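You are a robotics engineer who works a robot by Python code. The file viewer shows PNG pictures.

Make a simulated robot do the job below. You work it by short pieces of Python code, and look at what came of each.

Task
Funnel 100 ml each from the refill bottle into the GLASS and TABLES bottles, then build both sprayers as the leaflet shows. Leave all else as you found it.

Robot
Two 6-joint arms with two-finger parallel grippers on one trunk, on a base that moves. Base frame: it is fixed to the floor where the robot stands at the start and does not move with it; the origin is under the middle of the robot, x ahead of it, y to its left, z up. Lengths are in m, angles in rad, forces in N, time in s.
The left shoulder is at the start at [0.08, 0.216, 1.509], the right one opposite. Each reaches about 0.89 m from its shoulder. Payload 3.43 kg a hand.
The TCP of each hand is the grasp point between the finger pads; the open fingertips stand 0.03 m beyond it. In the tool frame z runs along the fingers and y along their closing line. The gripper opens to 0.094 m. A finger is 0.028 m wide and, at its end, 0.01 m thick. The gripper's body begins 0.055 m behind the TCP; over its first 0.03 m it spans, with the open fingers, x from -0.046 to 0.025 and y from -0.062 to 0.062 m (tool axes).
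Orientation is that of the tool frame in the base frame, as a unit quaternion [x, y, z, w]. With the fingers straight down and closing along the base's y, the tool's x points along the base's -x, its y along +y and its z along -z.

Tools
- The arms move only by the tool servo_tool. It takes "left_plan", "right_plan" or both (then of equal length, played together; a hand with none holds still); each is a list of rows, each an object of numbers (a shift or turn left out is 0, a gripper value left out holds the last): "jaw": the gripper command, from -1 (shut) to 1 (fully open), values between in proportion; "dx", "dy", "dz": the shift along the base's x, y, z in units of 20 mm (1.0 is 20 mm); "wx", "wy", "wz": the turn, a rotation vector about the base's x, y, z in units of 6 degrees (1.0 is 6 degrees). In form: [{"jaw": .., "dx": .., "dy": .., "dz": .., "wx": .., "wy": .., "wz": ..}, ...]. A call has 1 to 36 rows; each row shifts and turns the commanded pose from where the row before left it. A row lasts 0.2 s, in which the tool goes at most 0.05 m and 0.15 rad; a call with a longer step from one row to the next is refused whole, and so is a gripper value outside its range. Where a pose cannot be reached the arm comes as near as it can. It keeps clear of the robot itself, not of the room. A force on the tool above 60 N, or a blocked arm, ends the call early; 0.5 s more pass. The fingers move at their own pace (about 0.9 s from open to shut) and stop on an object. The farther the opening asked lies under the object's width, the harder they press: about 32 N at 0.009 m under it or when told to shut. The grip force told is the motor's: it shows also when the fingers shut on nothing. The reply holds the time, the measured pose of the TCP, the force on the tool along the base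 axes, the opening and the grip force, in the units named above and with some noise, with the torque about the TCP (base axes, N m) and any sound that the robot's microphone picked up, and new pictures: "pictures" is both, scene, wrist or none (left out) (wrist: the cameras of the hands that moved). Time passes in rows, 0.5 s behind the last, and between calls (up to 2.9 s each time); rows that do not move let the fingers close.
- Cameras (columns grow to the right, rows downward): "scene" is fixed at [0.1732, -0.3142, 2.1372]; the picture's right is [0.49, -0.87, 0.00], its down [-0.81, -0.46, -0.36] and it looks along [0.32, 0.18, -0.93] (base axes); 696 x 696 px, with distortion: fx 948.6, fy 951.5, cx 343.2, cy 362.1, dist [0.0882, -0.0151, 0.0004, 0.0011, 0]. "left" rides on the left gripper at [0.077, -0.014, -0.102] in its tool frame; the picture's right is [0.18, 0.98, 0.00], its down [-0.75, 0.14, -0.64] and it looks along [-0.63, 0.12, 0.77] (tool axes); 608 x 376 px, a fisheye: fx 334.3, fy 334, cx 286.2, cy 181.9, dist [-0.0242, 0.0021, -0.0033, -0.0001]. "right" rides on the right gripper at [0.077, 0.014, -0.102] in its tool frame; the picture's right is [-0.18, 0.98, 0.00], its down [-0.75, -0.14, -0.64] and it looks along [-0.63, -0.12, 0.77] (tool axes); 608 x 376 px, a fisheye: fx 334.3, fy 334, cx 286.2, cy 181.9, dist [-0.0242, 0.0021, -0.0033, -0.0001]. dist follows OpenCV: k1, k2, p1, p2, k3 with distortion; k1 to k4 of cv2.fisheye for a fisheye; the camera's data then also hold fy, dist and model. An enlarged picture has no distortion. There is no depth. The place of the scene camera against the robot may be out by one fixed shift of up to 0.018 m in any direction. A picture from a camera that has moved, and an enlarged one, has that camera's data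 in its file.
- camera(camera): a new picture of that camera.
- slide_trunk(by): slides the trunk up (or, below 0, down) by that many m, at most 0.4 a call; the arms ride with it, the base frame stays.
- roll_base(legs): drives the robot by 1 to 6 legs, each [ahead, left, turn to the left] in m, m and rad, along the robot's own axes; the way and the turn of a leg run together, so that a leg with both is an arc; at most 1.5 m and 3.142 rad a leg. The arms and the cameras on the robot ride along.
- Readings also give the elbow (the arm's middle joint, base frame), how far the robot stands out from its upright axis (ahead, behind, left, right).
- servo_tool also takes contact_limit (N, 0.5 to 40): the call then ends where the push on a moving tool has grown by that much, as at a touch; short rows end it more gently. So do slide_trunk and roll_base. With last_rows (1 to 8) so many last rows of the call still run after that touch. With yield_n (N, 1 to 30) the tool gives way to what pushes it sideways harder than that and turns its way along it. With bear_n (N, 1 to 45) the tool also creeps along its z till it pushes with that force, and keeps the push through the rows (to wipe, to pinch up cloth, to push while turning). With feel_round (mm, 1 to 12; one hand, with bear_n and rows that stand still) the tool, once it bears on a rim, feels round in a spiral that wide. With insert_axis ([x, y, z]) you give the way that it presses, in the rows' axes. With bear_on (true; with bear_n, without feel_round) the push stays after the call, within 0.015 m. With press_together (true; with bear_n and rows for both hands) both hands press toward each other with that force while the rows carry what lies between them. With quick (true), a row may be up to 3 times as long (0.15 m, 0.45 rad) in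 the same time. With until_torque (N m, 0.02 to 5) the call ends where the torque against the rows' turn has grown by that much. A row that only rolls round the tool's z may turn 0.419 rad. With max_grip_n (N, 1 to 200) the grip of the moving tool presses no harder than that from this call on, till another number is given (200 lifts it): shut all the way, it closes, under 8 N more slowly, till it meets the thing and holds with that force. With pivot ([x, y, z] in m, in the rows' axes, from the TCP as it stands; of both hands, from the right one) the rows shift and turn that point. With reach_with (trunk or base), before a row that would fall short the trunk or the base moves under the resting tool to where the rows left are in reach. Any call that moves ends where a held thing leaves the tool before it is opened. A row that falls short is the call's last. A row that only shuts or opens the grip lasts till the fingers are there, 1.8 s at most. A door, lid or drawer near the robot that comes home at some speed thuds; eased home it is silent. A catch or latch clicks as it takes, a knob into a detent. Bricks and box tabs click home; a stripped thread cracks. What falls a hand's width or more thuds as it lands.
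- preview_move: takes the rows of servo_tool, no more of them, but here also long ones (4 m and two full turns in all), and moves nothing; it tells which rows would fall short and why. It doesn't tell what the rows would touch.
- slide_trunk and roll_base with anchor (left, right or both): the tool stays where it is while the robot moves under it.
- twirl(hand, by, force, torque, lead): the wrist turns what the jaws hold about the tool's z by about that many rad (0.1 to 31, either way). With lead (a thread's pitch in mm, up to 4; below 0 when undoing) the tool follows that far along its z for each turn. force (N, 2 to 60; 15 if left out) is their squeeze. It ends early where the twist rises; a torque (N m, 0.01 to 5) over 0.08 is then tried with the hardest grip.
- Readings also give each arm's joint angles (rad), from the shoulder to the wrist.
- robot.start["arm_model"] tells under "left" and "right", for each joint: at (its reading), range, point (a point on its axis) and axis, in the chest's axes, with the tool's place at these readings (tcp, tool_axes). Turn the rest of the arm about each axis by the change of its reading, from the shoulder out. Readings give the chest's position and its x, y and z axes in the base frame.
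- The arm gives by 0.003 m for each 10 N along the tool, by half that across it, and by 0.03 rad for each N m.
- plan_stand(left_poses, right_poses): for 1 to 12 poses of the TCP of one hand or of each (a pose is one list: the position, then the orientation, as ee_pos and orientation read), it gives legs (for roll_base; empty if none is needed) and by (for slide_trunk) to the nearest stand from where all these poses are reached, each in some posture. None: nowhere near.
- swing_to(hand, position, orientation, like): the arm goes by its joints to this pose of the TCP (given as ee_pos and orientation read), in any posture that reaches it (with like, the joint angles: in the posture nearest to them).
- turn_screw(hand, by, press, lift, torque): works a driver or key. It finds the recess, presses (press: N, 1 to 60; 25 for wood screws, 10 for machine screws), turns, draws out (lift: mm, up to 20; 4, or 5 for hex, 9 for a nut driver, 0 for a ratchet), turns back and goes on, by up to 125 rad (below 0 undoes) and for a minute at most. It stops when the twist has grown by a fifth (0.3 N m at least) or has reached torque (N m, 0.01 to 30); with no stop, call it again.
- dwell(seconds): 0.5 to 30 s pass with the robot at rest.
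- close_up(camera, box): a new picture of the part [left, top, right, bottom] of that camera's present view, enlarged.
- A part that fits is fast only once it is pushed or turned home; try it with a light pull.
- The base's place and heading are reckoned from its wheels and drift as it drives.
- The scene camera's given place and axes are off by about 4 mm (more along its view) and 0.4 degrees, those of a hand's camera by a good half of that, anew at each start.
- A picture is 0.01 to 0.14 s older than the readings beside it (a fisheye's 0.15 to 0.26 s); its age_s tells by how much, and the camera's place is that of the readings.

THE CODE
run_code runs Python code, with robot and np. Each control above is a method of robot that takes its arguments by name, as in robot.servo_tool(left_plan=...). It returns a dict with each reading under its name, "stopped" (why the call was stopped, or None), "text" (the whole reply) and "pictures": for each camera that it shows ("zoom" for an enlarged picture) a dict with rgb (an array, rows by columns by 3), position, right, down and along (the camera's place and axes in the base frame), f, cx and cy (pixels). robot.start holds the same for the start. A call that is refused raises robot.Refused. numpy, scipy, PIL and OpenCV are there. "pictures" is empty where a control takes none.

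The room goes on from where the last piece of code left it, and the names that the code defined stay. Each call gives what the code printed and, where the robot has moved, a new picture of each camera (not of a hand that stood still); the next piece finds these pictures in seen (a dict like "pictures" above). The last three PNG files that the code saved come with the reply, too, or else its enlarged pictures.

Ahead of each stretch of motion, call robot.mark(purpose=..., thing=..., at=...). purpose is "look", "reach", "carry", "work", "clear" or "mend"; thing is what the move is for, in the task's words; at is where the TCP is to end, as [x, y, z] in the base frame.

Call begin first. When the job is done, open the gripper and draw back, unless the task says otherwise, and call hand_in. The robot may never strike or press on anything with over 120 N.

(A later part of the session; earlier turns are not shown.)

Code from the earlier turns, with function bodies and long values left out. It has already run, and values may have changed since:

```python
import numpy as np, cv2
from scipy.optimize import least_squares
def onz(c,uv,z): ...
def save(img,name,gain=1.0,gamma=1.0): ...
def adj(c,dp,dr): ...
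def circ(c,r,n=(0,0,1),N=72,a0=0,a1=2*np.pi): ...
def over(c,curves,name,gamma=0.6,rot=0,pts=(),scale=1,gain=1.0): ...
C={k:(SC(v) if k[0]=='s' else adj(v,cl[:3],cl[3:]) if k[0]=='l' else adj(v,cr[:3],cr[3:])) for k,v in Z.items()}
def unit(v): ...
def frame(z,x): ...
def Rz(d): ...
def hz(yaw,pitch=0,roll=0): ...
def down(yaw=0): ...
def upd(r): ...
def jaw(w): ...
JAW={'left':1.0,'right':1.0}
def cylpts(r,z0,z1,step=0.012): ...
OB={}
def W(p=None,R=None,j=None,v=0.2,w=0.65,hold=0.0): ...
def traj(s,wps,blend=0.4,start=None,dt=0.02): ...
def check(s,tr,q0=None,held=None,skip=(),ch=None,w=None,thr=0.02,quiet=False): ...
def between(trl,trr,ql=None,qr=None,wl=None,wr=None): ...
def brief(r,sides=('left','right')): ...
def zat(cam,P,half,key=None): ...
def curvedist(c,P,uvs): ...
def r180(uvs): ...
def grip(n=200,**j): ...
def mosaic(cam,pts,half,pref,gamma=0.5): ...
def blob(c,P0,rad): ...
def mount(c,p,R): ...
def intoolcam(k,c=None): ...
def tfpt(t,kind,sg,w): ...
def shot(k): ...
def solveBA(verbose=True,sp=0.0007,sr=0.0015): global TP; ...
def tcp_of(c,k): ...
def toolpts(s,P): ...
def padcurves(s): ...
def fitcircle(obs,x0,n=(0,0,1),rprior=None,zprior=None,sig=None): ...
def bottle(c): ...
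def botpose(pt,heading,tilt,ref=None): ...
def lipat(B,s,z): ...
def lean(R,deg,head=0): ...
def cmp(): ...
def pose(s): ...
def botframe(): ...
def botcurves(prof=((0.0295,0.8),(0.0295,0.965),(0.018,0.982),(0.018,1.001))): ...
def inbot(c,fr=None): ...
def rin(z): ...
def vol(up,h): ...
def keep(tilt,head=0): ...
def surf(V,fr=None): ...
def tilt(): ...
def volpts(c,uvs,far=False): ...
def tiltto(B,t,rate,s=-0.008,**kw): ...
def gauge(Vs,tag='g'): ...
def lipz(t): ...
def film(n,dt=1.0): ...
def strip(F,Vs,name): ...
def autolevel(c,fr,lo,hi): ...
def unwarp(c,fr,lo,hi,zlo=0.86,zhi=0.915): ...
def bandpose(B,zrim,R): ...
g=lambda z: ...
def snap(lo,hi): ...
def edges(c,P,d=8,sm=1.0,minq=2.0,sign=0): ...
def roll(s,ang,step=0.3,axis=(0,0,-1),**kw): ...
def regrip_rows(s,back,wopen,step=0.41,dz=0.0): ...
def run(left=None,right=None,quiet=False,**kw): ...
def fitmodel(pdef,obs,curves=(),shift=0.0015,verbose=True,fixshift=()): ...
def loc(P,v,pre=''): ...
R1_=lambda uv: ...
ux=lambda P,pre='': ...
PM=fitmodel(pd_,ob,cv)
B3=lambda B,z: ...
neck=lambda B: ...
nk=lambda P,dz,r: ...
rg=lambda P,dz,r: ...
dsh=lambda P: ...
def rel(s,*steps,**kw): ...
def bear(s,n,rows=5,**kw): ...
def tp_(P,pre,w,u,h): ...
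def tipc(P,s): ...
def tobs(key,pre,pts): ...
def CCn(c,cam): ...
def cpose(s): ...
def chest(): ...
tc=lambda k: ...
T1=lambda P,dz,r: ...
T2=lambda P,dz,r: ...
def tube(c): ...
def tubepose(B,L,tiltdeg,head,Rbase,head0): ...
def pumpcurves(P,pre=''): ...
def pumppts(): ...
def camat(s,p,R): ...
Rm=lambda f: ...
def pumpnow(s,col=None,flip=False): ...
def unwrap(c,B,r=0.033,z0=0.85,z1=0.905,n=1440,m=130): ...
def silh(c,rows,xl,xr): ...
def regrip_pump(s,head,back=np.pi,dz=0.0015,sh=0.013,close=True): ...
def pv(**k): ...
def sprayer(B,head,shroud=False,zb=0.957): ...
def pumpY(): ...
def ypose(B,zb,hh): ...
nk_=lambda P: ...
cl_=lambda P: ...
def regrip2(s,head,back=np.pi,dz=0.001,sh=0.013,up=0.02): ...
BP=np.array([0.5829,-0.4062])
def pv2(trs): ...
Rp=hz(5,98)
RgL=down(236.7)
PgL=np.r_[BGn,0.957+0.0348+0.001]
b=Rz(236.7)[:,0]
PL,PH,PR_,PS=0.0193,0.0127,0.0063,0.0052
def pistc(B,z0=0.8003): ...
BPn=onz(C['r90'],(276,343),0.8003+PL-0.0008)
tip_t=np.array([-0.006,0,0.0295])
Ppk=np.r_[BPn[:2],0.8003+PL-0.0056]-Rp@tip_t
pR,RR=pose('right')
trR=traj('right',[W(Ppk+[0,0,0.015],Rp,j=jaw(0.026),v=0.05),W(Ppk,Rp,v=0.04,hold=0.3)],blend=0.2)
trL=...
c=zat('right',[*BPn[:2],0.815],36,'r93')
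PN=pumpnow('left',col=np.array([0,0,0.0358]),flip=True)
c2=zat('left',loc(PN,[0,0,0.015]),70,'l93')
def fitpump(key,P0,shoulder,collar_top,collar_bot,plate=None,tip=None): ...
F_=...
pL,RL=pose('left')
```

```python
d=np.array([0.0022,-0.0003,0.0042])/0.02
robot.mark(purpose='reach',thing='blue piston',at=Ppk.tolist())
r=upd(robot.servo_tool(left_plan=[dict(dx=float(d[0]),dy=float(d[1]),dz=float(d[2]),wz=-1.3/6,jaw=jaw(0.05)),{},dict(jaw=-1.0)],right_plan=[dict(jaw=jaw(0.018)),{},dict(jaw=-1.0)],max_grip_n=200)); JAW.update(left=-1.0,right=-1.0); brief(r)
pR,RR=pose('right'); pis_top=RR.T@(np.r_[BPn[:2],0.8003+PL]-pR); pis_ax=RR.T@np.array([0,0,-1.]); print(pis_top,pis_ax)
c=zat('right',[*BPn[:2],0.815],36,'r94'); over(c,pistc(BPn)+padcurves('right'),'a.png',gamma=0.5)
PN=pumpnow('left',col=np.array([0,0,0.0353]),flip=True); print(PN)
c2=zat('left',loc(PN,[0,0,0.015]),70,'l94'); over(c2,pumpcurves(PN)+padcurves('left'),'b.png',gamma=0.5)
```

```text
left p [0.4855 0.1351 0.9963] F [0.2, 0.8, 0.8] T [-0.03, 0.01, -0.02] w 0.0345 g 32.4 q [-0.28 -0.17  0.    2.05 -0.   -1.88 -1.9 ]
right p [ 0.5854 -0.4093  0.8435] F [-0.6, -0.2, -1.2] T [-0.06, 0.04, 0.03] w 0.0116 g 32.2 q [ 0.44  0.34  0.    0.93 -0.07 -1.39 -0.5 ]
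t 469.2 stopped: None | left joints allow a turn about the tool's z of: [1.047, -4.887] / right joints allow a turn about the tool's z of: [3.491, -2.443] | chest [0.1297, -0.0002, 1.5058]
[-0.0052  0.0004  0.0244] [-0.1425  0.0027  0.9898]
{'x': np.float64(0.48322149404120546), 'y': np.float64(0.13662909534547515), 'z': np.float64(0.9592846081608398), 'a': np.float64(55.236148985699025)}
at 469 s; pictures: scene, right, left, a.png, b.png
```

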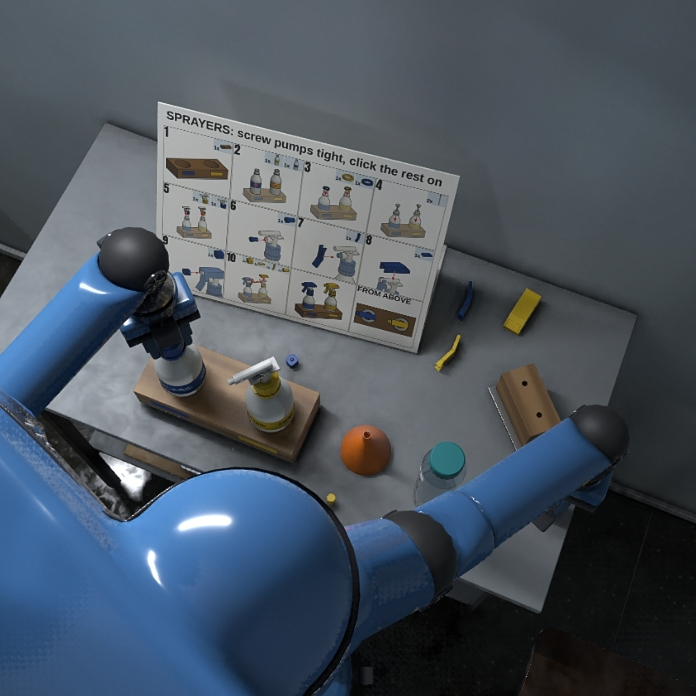

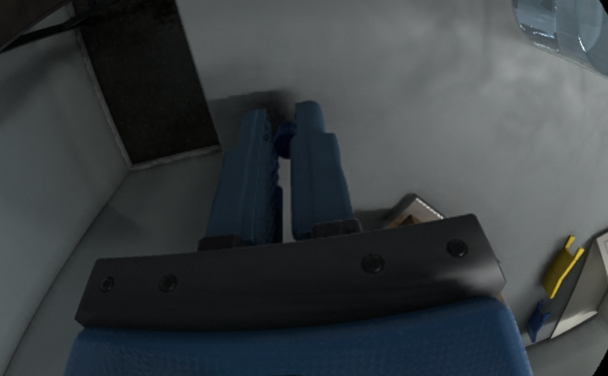

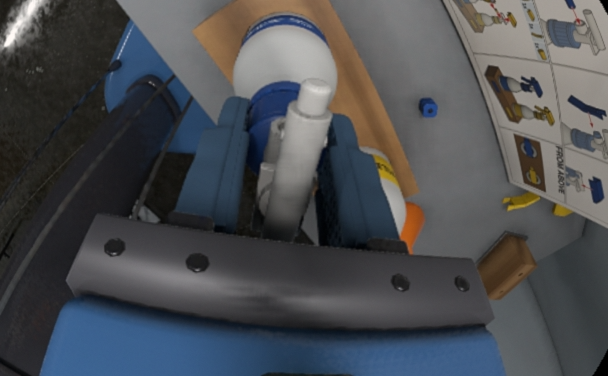

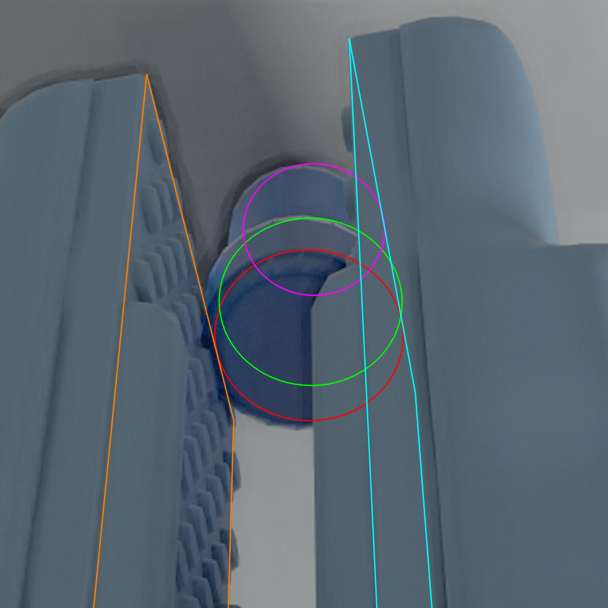

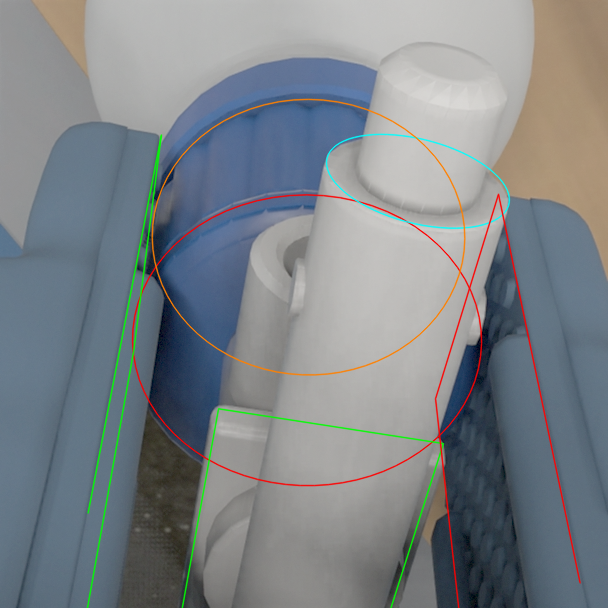

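```python
OB.pop('bpiston',None)
pis_top=np.array([-0.0055,-0.0002,0.0244]); pis_tip=pis_top+pis_ax*PL
heldPi=pis_top+cylpts(0.0063,0,PL,0.004)@frame(pis_ax,[1,0,0]).T
pR,RR=pose('right'); pL,RL=pose('left')
HB=226.0; h=HB-180; u=Rz(HB)[:,0]; PB=np.array([PN['x'],PN['y'],PN['z']]); OB['bspray']=sprayer(PB,HB,zb=PB[2])
Ri=hz(h,8.2); print(Ri@pis_ax)
Pi=lambda d,dz=0:PB+u*d+[0,0,PM['cz']+dz]-Ri@pis_tip
trL=traj('left',[W(pL,Rz((HB-PN['a'])/2)@RL,w=0.7),W(pL,Rz(HB-PN['a'])@RL,w=0.7)])
trR=traj('right',[W(pR+[0,0,0.04],v=0.12),W([0.595,-0.40,0.97],hz(8,88),v=0.22),W([0.57,-0.33,1.065],hz(15,68),v=0.22),W([0.47,-0.15,1.085],hz(35,45),v=0.22),W([0.425,0.02,1.07],hz(48,24),v=0.18),W(Pi(0.05,0.02),hz(h+1,13),v=0.12),W(Pi(0.042,0.0),Ri,v=0.08),W(Pi(0.028),Ri,v=0.05,hold=0.4)])
qR=check('right',trR,held=heldPi,w=0.012,thr=0.03); between(trL,trR,wl=0.035,wr=0.012); print(pv(left=trL,right=trR)); print(np.round(qR[::2],2))
t2=traj('right',[W(Pi(0.0085),Ri,v=0.05)],start=trR[-1][:2]); check('right',t2,q0=qR[-1],w=0.012); print(pv2(dict(left=trL[::2]+[trL[-1]],right=trR[::2]+t2)))
```

```text
[ 0.6927  0.7212 -0.0002]
right rows 27 ikerr 0.0000@9 margin 0.16 max dq 0.69 q_end [-1.06 -0.42  0.    1.67 -2.15 -0.31  2.21]
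   near: [('held', 'table', np.float64(0.3), 0), ('held', 'bspray', np.float64(1.9), 22), ('fing', 'bspray', np.float64(5.7), 27), ('fing', 'table', np.float64(12.8), 0), ('fing', 'yspray', np.float64(19.0), 18), ('held', 'glass', np.float64(22.1), 25), ('body', 'yspray', np.float64(22.9), 27)]
   between arms (np.float64(0.0265), 25, 'fing', 'fing')
ok
[[ 0.44  0.34  0.    0.94 -0.07 -1.39 -0.5 ]
 [ 0.44  0.3   0.    1.07 -0.07 -1.49 -0.51]
 [ 0.45  0.22  0.    1.41 -0.02 -1.66 -0.57]
 [ 0.45  0.08  0.    1.8   0.11 -1.74 -0.61]
 [ 0.43 -0.08  0.    2.11  0.26 -1.72 -0.63]
 [ 0.36 -0.29  0.    2.29  0.39 -1.58 -0.68]
 [ 0.21 -0.51  0.    2.4   0.5  -1.35 -0.74]
 [-0.07 -0.65  0.    2.39  0.53 -1.03 -0.7 ]
 [-0.45 -0.68  0.    2.31  0.43 -0.68 -0.5 ]
 [-0.8  -0.63  0.    2.18  0.08 -0.39 -0.08]
 [-0.99 -0.56  0.    1.97 -0.85 -0.21  0.89]
 [-1.08 -0.47  0.    1.75 -1.95 -0.28  2.02]
 [-1.06 -0.42  0.    1.67 -2.15 -0.31  2.21]
 [-1.06 -0.42  0.    1.67 -2.15 -0.31  2.21]]
right rows 4 ikerr 0.0000@1 margin 0.71 max dq 0.02 q_end [-1.04 -0.37  0.    1.64 -2.15 -0.28  2.21]
   near: [('fing', 'bspray', np.float64(-1.0), 4), ('body', 'yspray', np.float64(11.1), 4), ('fing', 'glass', np.float64(12.4), 4)]
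ok
at 469 s; pictures: scene
```

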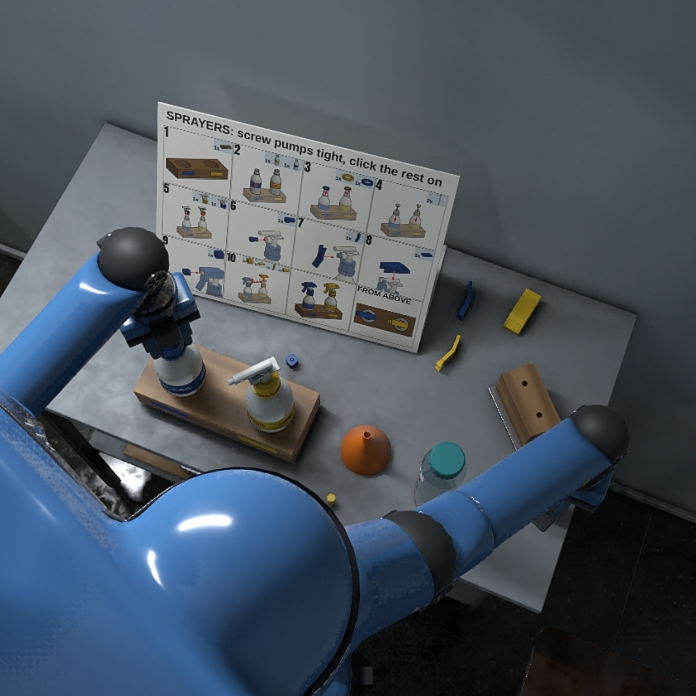

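```python
side=Rz(h-90)[:,0]
trR=traj('right',[W(pR+[0,0,0.04],v=0.12),W([0.595,-0.40,0.97],hz(8,88),v=0.22),W([0.57,-0.33,1.065],hz(15,68),v=0.22),W([0.47,-0.15,1.085],hz(35,45),v=0.22),W([0.425,0.01,1.065],hz(48,26),v=0.18),W(Pi(0.06,0.012)+side*0.008,hz(h+1,12),v=0.1,w=0.3),W(Pi(0.055,-0.001)+side*0.004,Ri,v=0.06,w=0.3),W(Pi(0.033),Ri,v=0.05,hold=0.4)])
qR=check('right',trR,held=heldPi,w=0.012,thr=0.03); between(trL,trR,wl=0.035,wr=0.012)
t=pv(left=trL,right=trR); print(t)
if t=='ok':
    robot.mark(purpose='carry',thing='blue piston',at=trR[-1][0].tolist())
    r=run(left=trL,right=trR)
    PN=pumpnow('left',col=np.array([0,0,0.0353]),flip=True); print(PN)
    def cylc(P): 
        u=Rz(P['a'])[:,0]; return [circ(loc(P,[PM['cu'],0,PM['cz']]),PM['cr'],u),circ(loc(P,[PM['cu'],0,PM['cz']]),PM['ci'],u)]
    def heldpis(s):
        p,R=pose(s); a=R@pis_ax; t=p+R@pis_top
        return [circ(t+a*0.0008,PR_,a),circ(t+a*(PL-PH),PR_,a),circ(t+a*(PL-0.0005),PS,a)]
    M_=loc(PN,[0.03,0,PM['cz']])
    c=zat('right',M_,45,'r95'); over(c,cylc(PN)+heldpis('right'),'a.png',gamma=0.5)
    c2=zat('left',M_+u*0.005,70,'l95'); over(c2,cylc(PN)+heldpis('right'),'b.png',gamma=0.5)
    s_=zat('scene',M_,20,'s95'); over(s_,cylc(PN)+heldpis('right'),'c.png',gamma=0.6)
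```

```text
right rows 28 ikerr 0.0000@9 margin 0.16 max dq 0.83 q_end [-1.07 -0.43  0.    1.68 -2.15 -0.32  2.21]
   near: [('held', 'table', np.float64(0.3), 0), ('fing', 'bspray', np.float64(6.5), 26), ('held', 'bspray', np.float64(8.4), 26), ('fing', 'yspray', np.float64(10.8), 18), ('fing', 'table', np.float64(12.8), 0), ('held', 'yspray', np.float64(24.8), 17), ('held', 'glass', np.float64(25.6), 26), ('body', 'yspray', np.float64(27.3), 27)]
   between arms (np.float64(0.0315), 26, 'fing', 'fing')
ok
left p [0.4858 0.135  0.9967] F [0.0, 0.0, 0.2] T [0.04, 0.01, -0.01] w 0.0345 g 31.9 q [-0.28 -0.17  0.    2.05  0.   -1.88  1.08]
right p [0.4342 0.0816 0.9942] F [-0.4, 0.1, 0.0] T [-0.01, -0.02, -0.02] w 0.0116 g 31.9 q [-1.08 -0.43  0.    1.67 -2.15 -0.32  2.21]
t 475.4 stopped: None | left joints allow a turn about the tool's z of: [4.014, -1.92] / right joints allow a turn about the tool's z of: [0.698, -5.236] | chest [0.1299, -0.0002, 1.5058]
   left err mm [ 0.9  1.1 -0.6] deg [ 0.12  0.26 -0.11]
   right err mm [-0.1  1.8 -0.3] deg [-0.22 -0.38  0.09]
{'x': np.float64(0.48394832814045746), 'y': np.float64(0.13746348303167077), 'z': np.float64(0.9587267363218288), 'a': np.float64(-134.10616700990283)}
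at 475 s; pictures: scene, right, left, a.png, b.png, c.png
```

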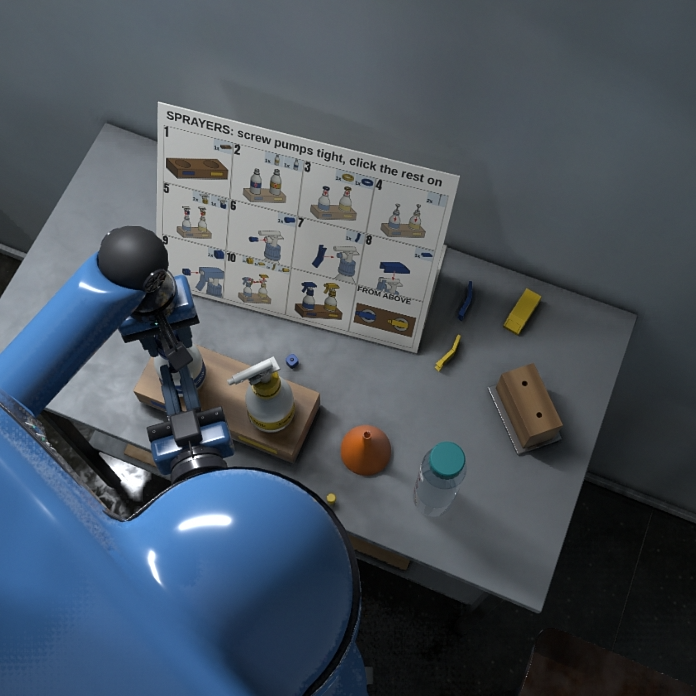

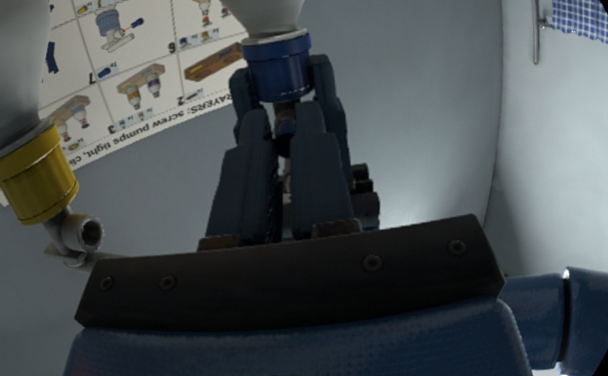

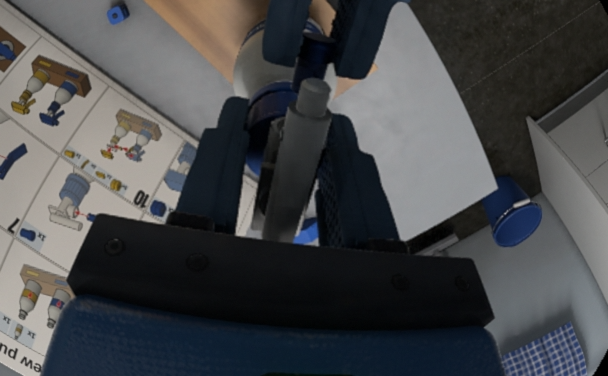

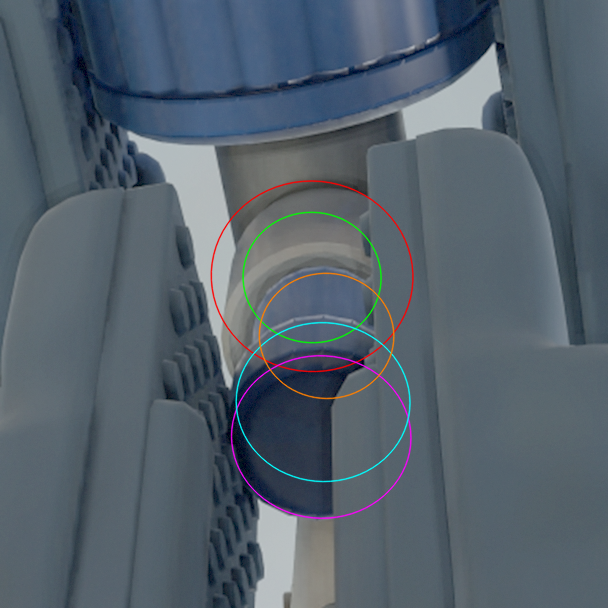

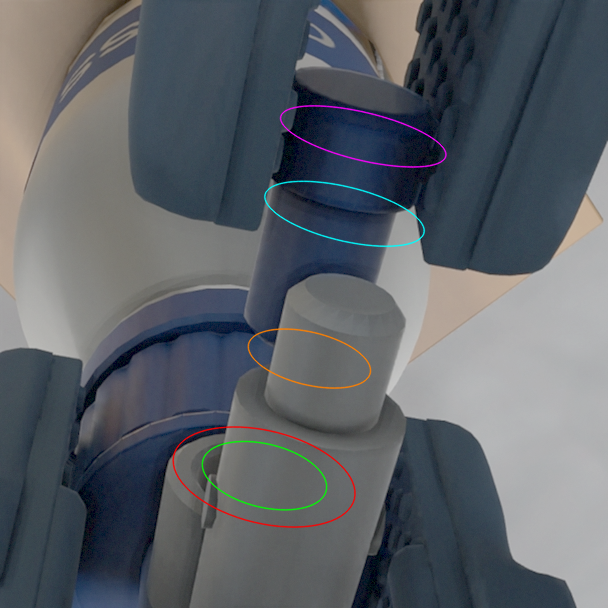

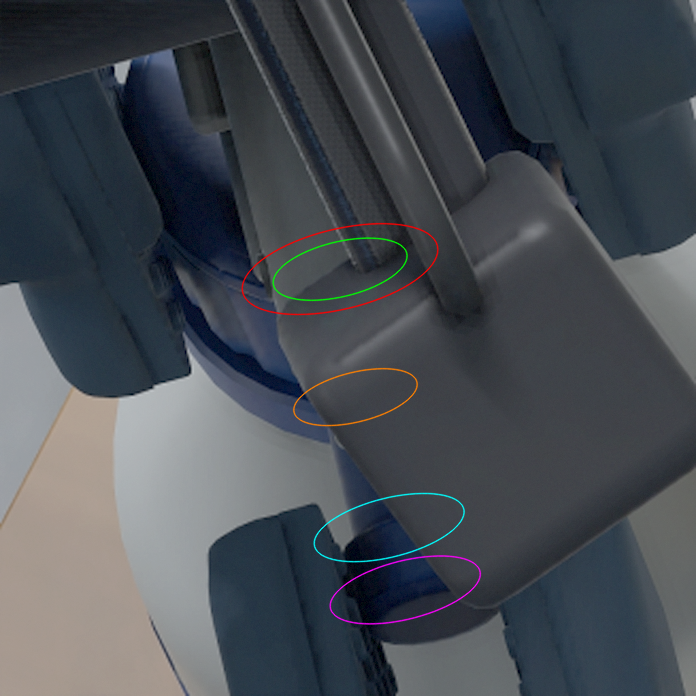

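```python
c=zat('right',M_+[0,0,0.004],30,'r96'); save(c['rgb'],'a.png',gamma=0.45)
c2=zat('left',M_+u*0.012,50,'l96'); save(c2['rgb'],'b.png',gamma=0.4)
print(PN)
```

```text
{'x': np.float64(0.48394832814045746), 'y': np.float64(0.13746348303167077), 'z': np.float64(0.9587267363218288), 'a': np.float64(-134.10616700990283)}
at 475 s; pictures: a.png, b.png
```

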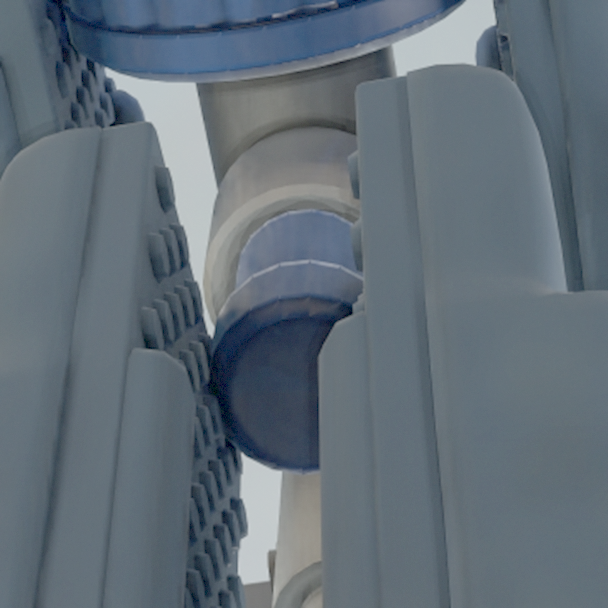

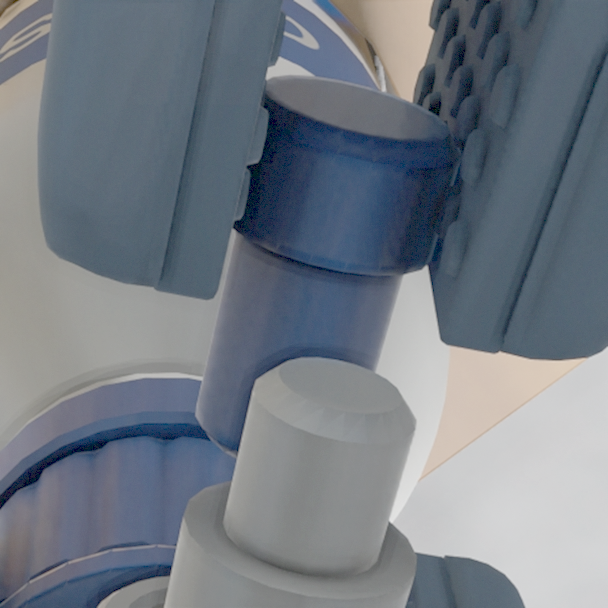

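```python
uP=Rz(PN['a'])[:,0]; pR,RR=pose('right'); aP=RR@pis_ax; top0=pR+RR@pis_top
def fitpis(obs,PNx,top0,aP,rk,verbose=True):
    uP=Rz(PNx['a'])[:,0]
    def geo(x):
        t=top0+x[:3]; m=loc(PNx,[PM['cu'],0,PM['cz']])+x[3:6]
        return dict(face=circ(t,x[9]-0.0008,aP,N=120),ht=circ(t+aP*0.0009,x[9],aP,N=120),hb=circ(t+aP*(x[10]-0.0004),x[9],aP,N=120),tip=circ(t+aP*(x[11]-0.0006),PS,aP,N=120),
                    mo=circ(m,PM['cr'],uP,N=120),ctop=circ(loc(PNx,[0,0,0.0243]),0.0172,N=180)),t,m
    def f(x,lab=None):
        g,t,m=geo(x); out=[]
        for k,n,uv in obs:
            cc=adj(C[k],x[6:9],np.zeros(3)) if k in rk else C[k]; e=curvedist(cc,g[n],uv); out+=list(e/1.5)
            if lab is not None: lab.append((k,n,np.round(e,1).tolist()))
        return np.r_[out,(x[:3]-x[6:9])/0.0008,x[3:6]/0.0008,x[6:9]/0.01,(x[9]-PR_)/0.0002,(x[10]-0.0066)/0.0005,(x[11]-PL)/0.0005]
    s=least_squares(f,np.r_[np.zeros(9),PR_,0.0066,PL],x_scale=0.001,loss='soft_l1'); lab=[]; f(s.x,lab); g,t,m=geo(s.x)
    rel_=Rz(PNx['a']).T@(t+aP*s.x[11]-m); print('x mm',np.round(s.x*1000,1),'tip - mouth (u,v,z) mm',np.round(rel_*1000,1))
    if verbose: print(lab)
    return rel_,g,s.x
obs=[('r96','mo',[(204,290),(212,245),(245,207),(300,184),(350,191)]),
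     ('r96','tip',[(240,255),(262,228),(310,210),(350,222)]),
     ('r96','hb',[(222,308),(250,277),(300,261),(345,269)]),
     ('r96','ht',[(212,385),(228,435),(270,465),(315,470),(250,315),(300,297)]),
     ('l96','face',[(268,85),(300,77),(370,88),(430,112),(447,132),(410,141),(340,129),(285,105)]),
     ('l96','hb',[(236,229),(275,254),(340,273),(395,275),(430,263)]),
     ('l96','tip',[(196,413),(208,437),(235,455)]),
     ('l95','mo',[(170,470),(178,447),(200,436),(222,434),(178,500),(200,520)])]
rel_,g,xx=fitpis(obs,PN,top0,aP,('r96',))
over(adj(C['r96'],xx[6:9],np.zeros(3)),[g[k] for k in('mo','tip','hb','ht')]+[circ(loc(PN,[0,0,0]),0.0178)],'a.png',gamma=0.45)
over(C['l95'],[g[k] for k in('mo','tip','hb','face')],'b.png',gamma=0.45)
over(adj(C['r95'],xx[6:9],np.zeros(3)),pumpcurves(PN),'c.png',gamma=0.45)
```

```text
x mm [-0.4 -0.9 -5.2  0.6  0.1  0.9 -0.2 -0.4 -4.7  6.3  7.4 20.1] tip - mouth (u,v,z) mm [11.8 -1.4 -5.7]
[('r96', 'mo', [0.6, -0.8, -2.8, 0.4, 1.7]), ('r96', 'tip', [-2.6, 1.1, 0.8, 0.8]), ('r96', 'hb', [-1.8, -1.7, -1.1, -1.1]), ('r96', 'ht', [2.5, -0.5, -1.2, -0.7, 1.6, -1.3]), ('l96', 'face', [6.5, 1.4, 0.8, 1.4, 1.7, 1.2, 2.4, 6.1]), ('l96', 'hb', [4.7, 0.6, -1.0, 0.0, -2.7]), ('l96', 'tip', [-0.9, -0.0, -1.1]), ('l95', 'mo', [-2.3, 1.3, 2.0, 0.7, 4.7, 7.4])]
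at 475 s; pictures: a.png, b.png, c.png
```

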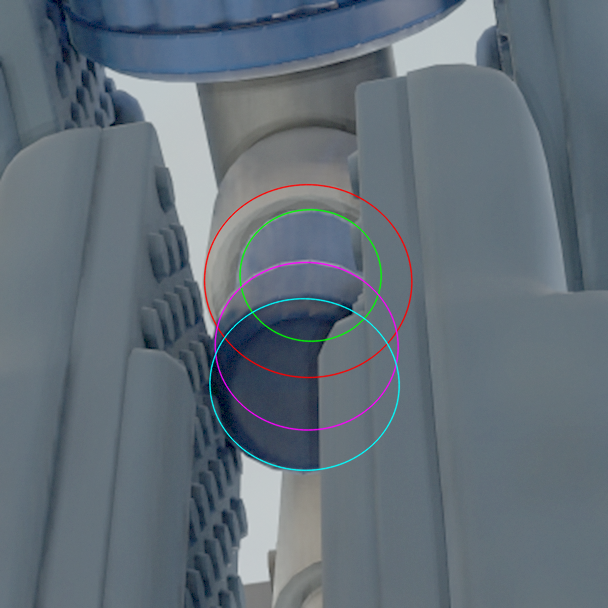

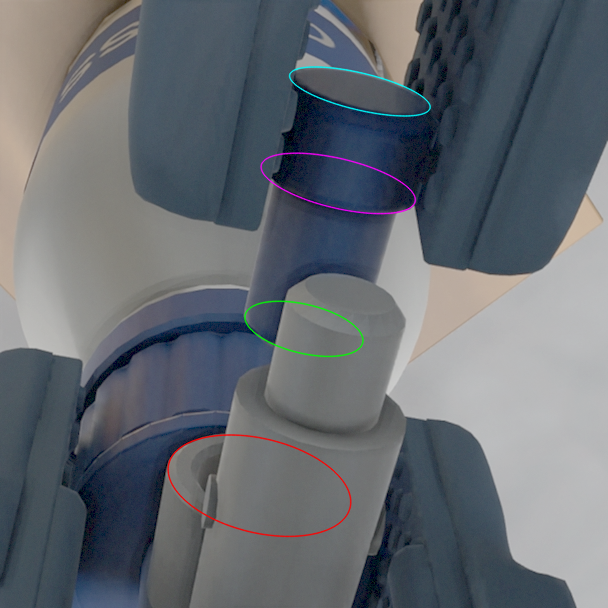

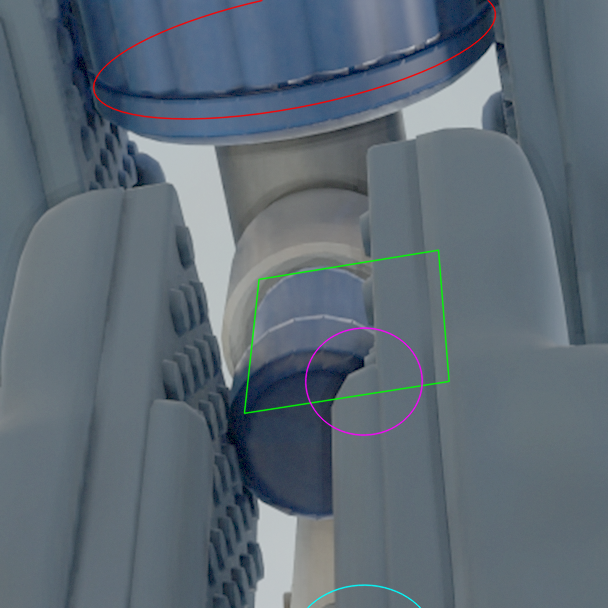

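```python
PL,PH=0.0200,0.0127
Rp_=Rz(PN['a']); d=Rp_@(np.array([0.003,0,0])-rel_)
robot.mark(purpose='carry',thing='blue piston',at=(pR+d).tolist())
tr=traj('right',[W(pR+d+Rp_[:,0]*0.004,Ri,v=0.03),W(pR+d,Ri,v=0.02,hold=0.4)],blend=0.2); r=run(right=tr)
PN=pumpnow('left',col=np.array([0,0,0.0353]),flip=True); M_=loc(PN,[0.03,0,PM['cz']])
c=zat('right',M_+[0,0,0.004],30,'r97'); save(c['rgb'],'a.png',gamma=0.45)
c2=zat('left',M_+u*0.003,50,'l97'); save(c2['rgb'],'b.png',gamma=0.4)
```

```text
right p [0.4392 0.0868 1.    ] F [-0.3, -0.6, -0.3] T [-0.01, 0.02, 0.0] w 0.0116 g 31.9 q [-1.05 -0.41  0.    1.68 -2.14 -0.3   2.19]
t 476.7 stopped: None | right joints allow a turn about the tool's z of: [0.873, -5.236] | chest [0.1299, -0.0001, 1.5058]
   right err mm [-0.   0.3 -0.3] deg [ 0.29 -0.19 -0.03]
at 477 s; pictures: scene, right, a.png, b.png
```

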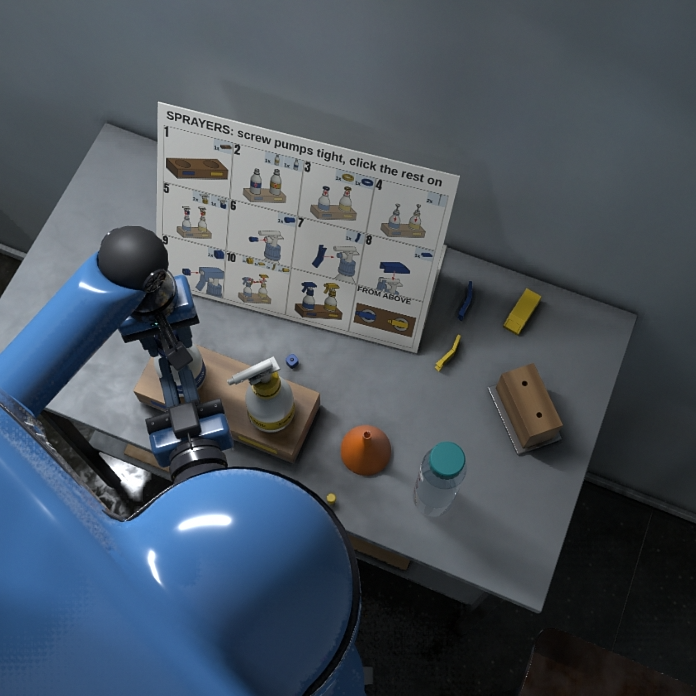

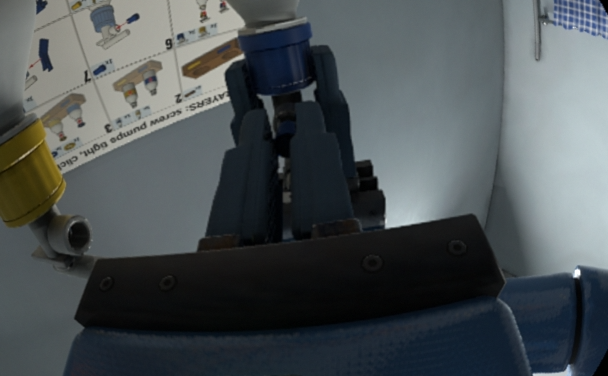

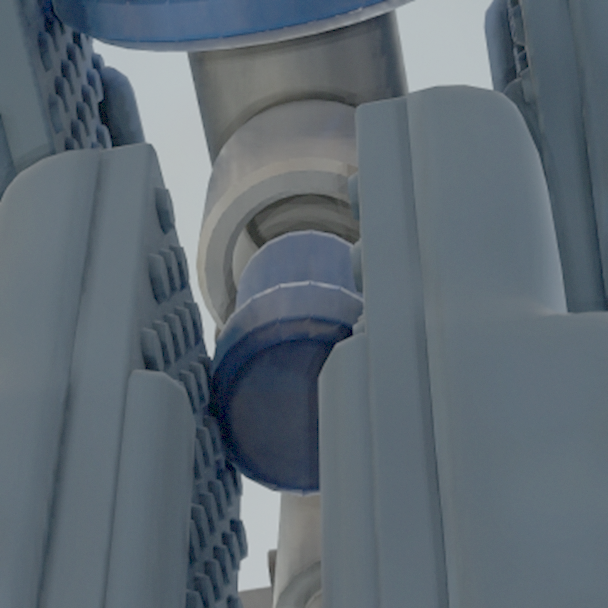

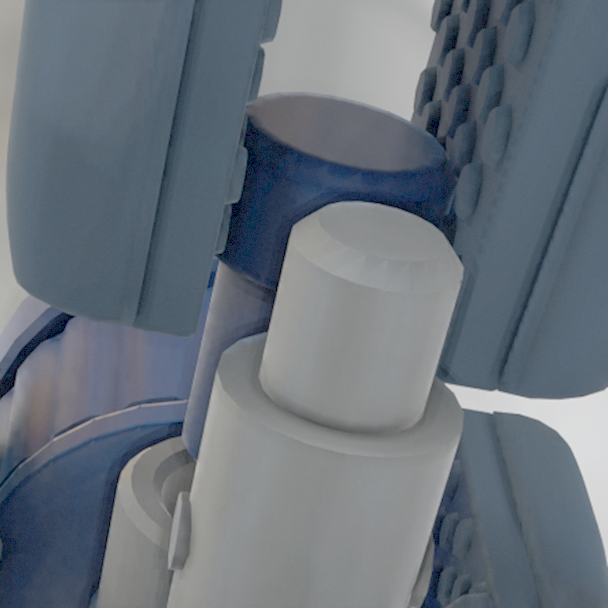

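```python
pR,RR=pose('right'); aP=RR@pis_ax; top0=pR+RR@pis_top
obs=[('r97','mo',[(197,268),(204,305),(220,335),(207,225),(240,190),(300,171),(350,177)]),
     ('r97','tip',[(240,277),(262,249),(310,231),(350,243)]),
     ('r97','hb',[(222,329),(250,298),(300,282),(345,290)]),
     ('r97','ht',[(212,406),(228,456),(270,486),(315,492),(250,336),(300,318)]),
     ('l97','face',[(250,105),(290,93),(360,104),(420,132),(443,155),(400,171),(330,160),(275,135)]),
     ('l97','hb',[(218,256),(245,278),(275,291)]),
     ('l97','tip',[(183,437),(196,460)]),
     ('l97','mo',[(117,485),(125,462),(150,446),(180,437),(125,512),(145,535),(168,549)])]
rel_,g,xx=fitpis(obs,PN,top0,aP,('r97',))
over(adj(C['r97'],xx[6:9],np.zeros(3)),[g[k] for k in('mo','tip','hb','ht')],'a.png',gamma=0.45)
over(C['l97'],[g[k] for k in('mo','tip','hb','face')],'b.png',gamma=0.45)
```

```text
x mm [-0.7 -0.9 -5.7  1.   0.4  0.2 -0.5 -0.5 -5.2  6.3  7.5 20.2] tip - mouth (u,v,z) mm [ 3.5 -0.4  0.1]
[('r97', 'mo', [-0.7, -1.6, -0.1, 0.9, -0.4, -1.6, 1.1]), ('r97', 'tip', [-2.4, 1.1, 0.9, 0.9]), ('r97', 'hb', [-2.2, -1.9, -1.2, -1.2]), ('r97', 'ht', [2.0, -0.7, -1.3, -1.7, 0.9, -2.0]), ('l97', 'face', [3.8, 1.7, 2.8, 5.0, -0.6, 1.9, 4.1, 7.5]), ('l97', 'hb', [2.4, -0.1, -0.1]), ('l97', 'tip', [-1.1, -0.7]), ('l97', 'mo', [-0.1, 0.8, -0.2, 0.9, 0.5, 1.2, -0.3])]
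at 477 s; pictures: a.png, b.png
```

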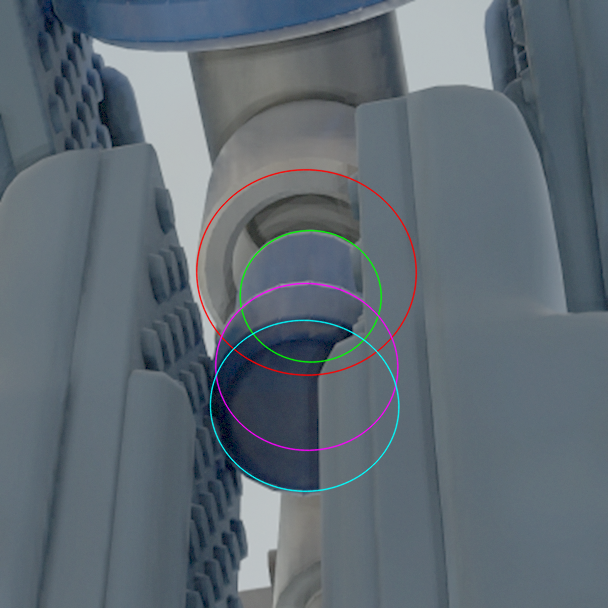

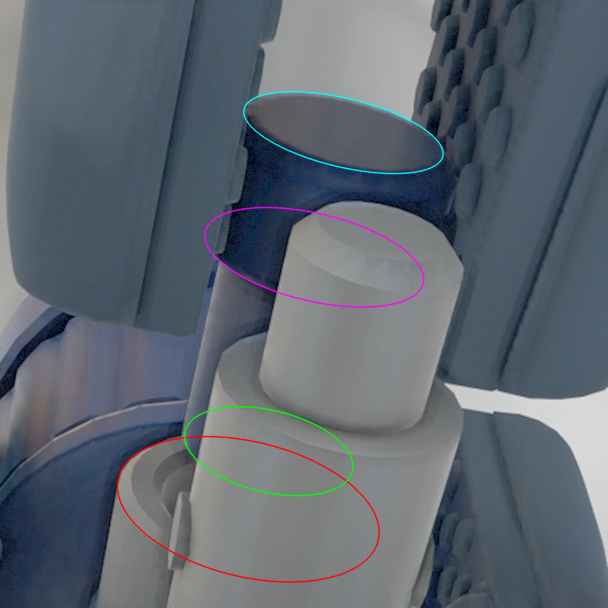

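```python
Rp_=Rz(PN['a']); p0=pose('right')[0]
robot.mark(purpose='work',thing='blue piston',at=(p0-Rp_[:,0]*0.0165).tolist())
r=rel('right',(Rp_@np.array([-0.002,0.0003,0]),0.012),(Rp_@np.array([-0.017,0,0]),0.012),contact_limit=5); brief(r,('left',))
print('moved',np.round(Rp_.T@(pose('right')[0]-p0)*1000,1))
c=zat('right',M_+[0,0,0.004],30,'r98'); save(c['rgb'],'a.png',gamma=0.45)
c2=zat('left',M_+u*0.003,50,'l98'); save(c2['rgb'],'b.png',gamma=0.4)
```

```text
right p [0.4505 0.0976 0.9995] F [-1.3, -0.6, 0.2] T [0.0, 0.06, 0.0] w 0.0116 g 32.6 q [-1.03 -0.38  0.    1.66 -2.14 -0.27  2.19]
t 478.9 stopped: stopped in row 8 (right hand): the force on the tool changed by as much as was asked; the commanded pose now lies on the row's line, as far along as the tool got | right joints allow a turn about the tool's z of: [0.873, -5.236] / stopped in row 8 (right hand): the force on the tool changed by as much as was asked; the commanded pose now lies on the row's line, as far along as the tool got | chest [0.1297, -0.0001, 1.5058]
   right err mm [-3.6 -2.6  0.7] deg [-0.03 -0.06  0.05]
left p [0.4869 0.1355 0.9959] F [0.2, 0.6, 0.6] T [0.0, 0.05, 0.02] w 0.0345 g 32.1 q [-0.28 -0.17  0.    2.04  0.   -1.88  1.08]
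t 478.9 stopped: stopped in row 8 (right hand): the force on the tool changed by as much as was asked; the commanded pose now lies on the row's line, as far along as the tool got | right joints allow a turn about the tool's z of: [0.873, -5.236] / stopped in row 8 (right hand): the force on the tool changed by as much as was asked; the commanded pose now lies on the row's line, as far along as the tool got | chest [0.1297, -0.0001, 1.5058]
moved [-14.6  -0.4   0.7]
at 479 s; pictures: scene, right, a.png, b.png
```

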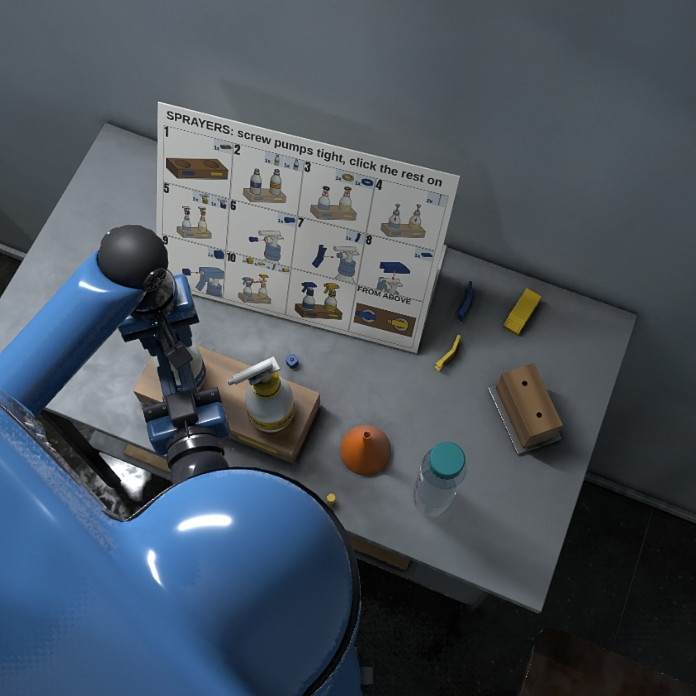

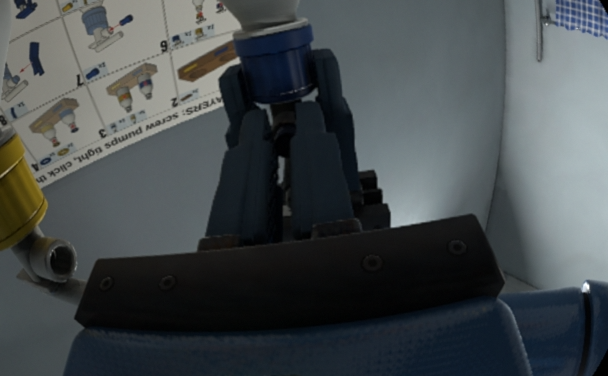

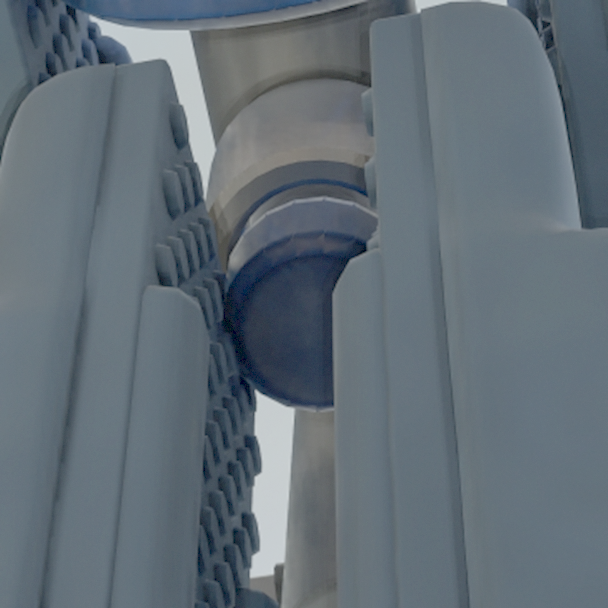

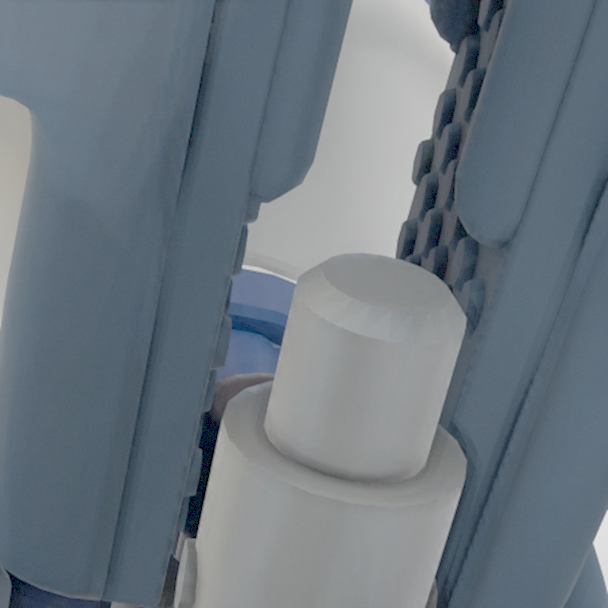

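```python
def press(sa,dirv,total=0.012,n=8,limit=18,sb=None,share=0.3):
    dirv=unit(dirv); v=lambda a:dict(dx=float(a[0]/0.02),dy=float(a[1]/0.02),dz=float(a[2]/0.02))
    plans={sa+'_plan':[v(dirv*total*(1-(share if sb else 0))/n)]*n}
    if sb: plans[sb+'_plan']=[v(-dirv*total*share/n)]*n
    r=upd(robot.servo_tool(**plans,contact_limit=limit)); brief(r); return r
p0=pose('right')[0]
r=press('right',-Rp_[:,0],sb='left')
print('moved',np.round(Rp_.T@(pose('right')[0]-p0)*1000,1)); print([ (k,v) for k,v in r.items() if 'sound' in k.lower() or 'hear' in k.lower()])
c=zat('right',M_+[0,0,0.004],30,'r99'); save(np.hstack([C['r98']['rgb'],c['rgb']]),'a.png',gamma=0.45)
```

```text
left p [0.487  0.1358 0.9961] F [10.6, 13.2, 1.1] T [0.1, -0.03, 0.0] w 0.0345 g 32.1 q [-0.28 -0.17  0.    2.05 -0.   -1.87  1.08]
right p [0.4515 0.0979 0.9999] F [-11.6, -12.0, 3.5] T [0.11, -0.1, -0.02] w 0.0116 g 31.8 q [-1.03 -0.37  0.    1.65 -2.15 -0.28  2.2 ]
t 480.8 stopped: None | left joints allow a turn about the tool's z of: [4.014, -1.92] / right joints allow a turn about the tool's z of: [0.873, -5.236] / heard: snap | chest [0.1298, 0.0, 1.5058]
moved [-1.2  0.9  0.4]
[('heard', 'snap')]
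at 481 s; pictures: scene, a.png
```

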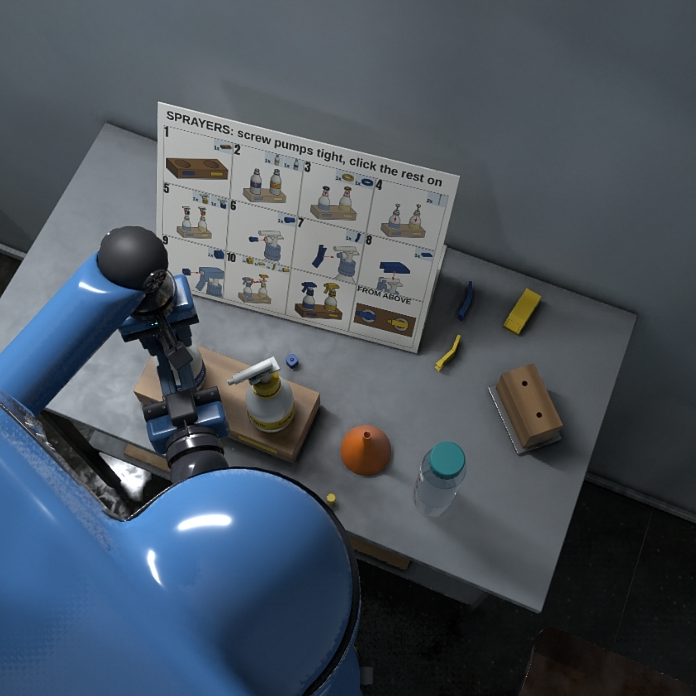

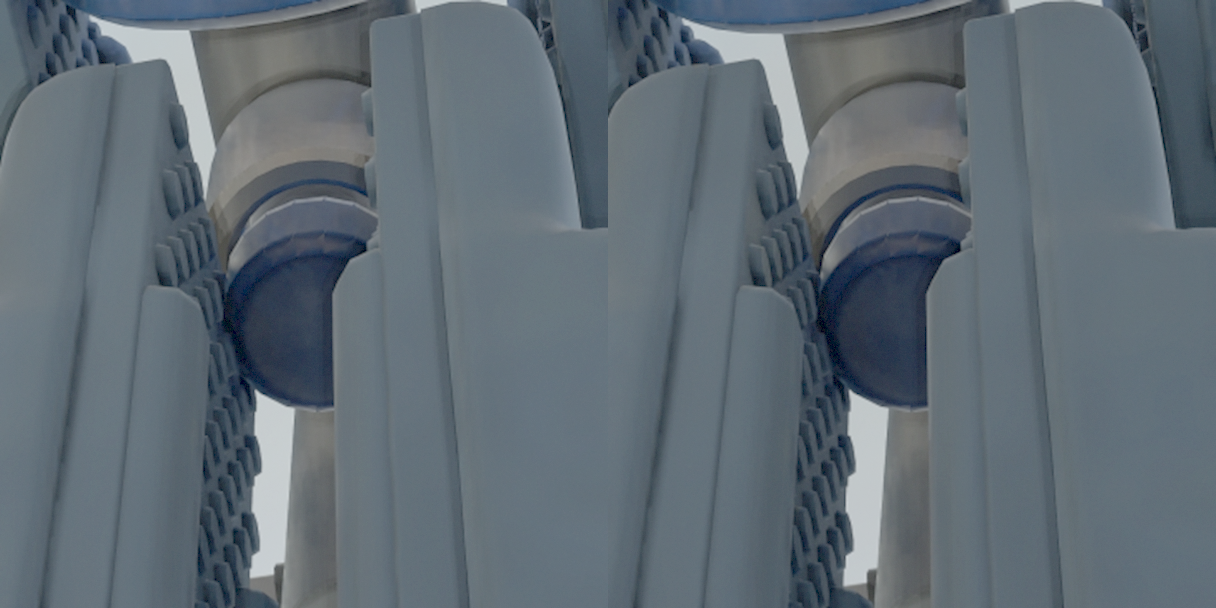

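```python
def unpress(sa,dirv,total,sb=None,share=0.3,n=4):
    dirv=unit(dirv); v=lambda a:dict(dx=float(a[0]/0.02),dy=float(a[1]/0.02),dz=float(a[2]/0.02))
    plans={sa+'_plan':[v(-dirv*total*(1-(share if sb else 0))/n)]*n}
    if sb: plans[sb+'_plan']=[v(dirv*total*share/n)]*n
    r=upd(robot.servo_tool(**plans)); brief(r); return r
r=unpress('right',-Rp_[:,0],0.0135,sb='left')
c=zat('right',M_+[0,0,0.004],30,'r100'); save(np.hstack([C['r99']['rgb'],c['rgb']]),'a.png',gamma=0.45)
```

```text
left p [0.4866 0.1355 0.9976] F [0.0, 1.2, 0.1] T [0.24, -0.01, 0.01] w 0.0345 g 32.1 q [-0.28 -0.17  0.    2.04 -0.   -1.88  1.08]
right p [0.4507 0.0986 1.0007] F [-0.2, -1.0, -0.5] T [0.02, -0.01, 0.02] w 0.0116 g 31.9 q [-1.03 -0.38  0.    1.66 -2.14 -0.27  2.19]
t 482.6 stopped: None | left joints allow a turn about the tool's z of: [4.014, -1.92] / right joints allow a turn about the tool's z of: [0.873, -5.236] / heard: pop | chest [0.1296, 0.0001, 1.5058]
at 483 s; pictures: scene, a.png
```

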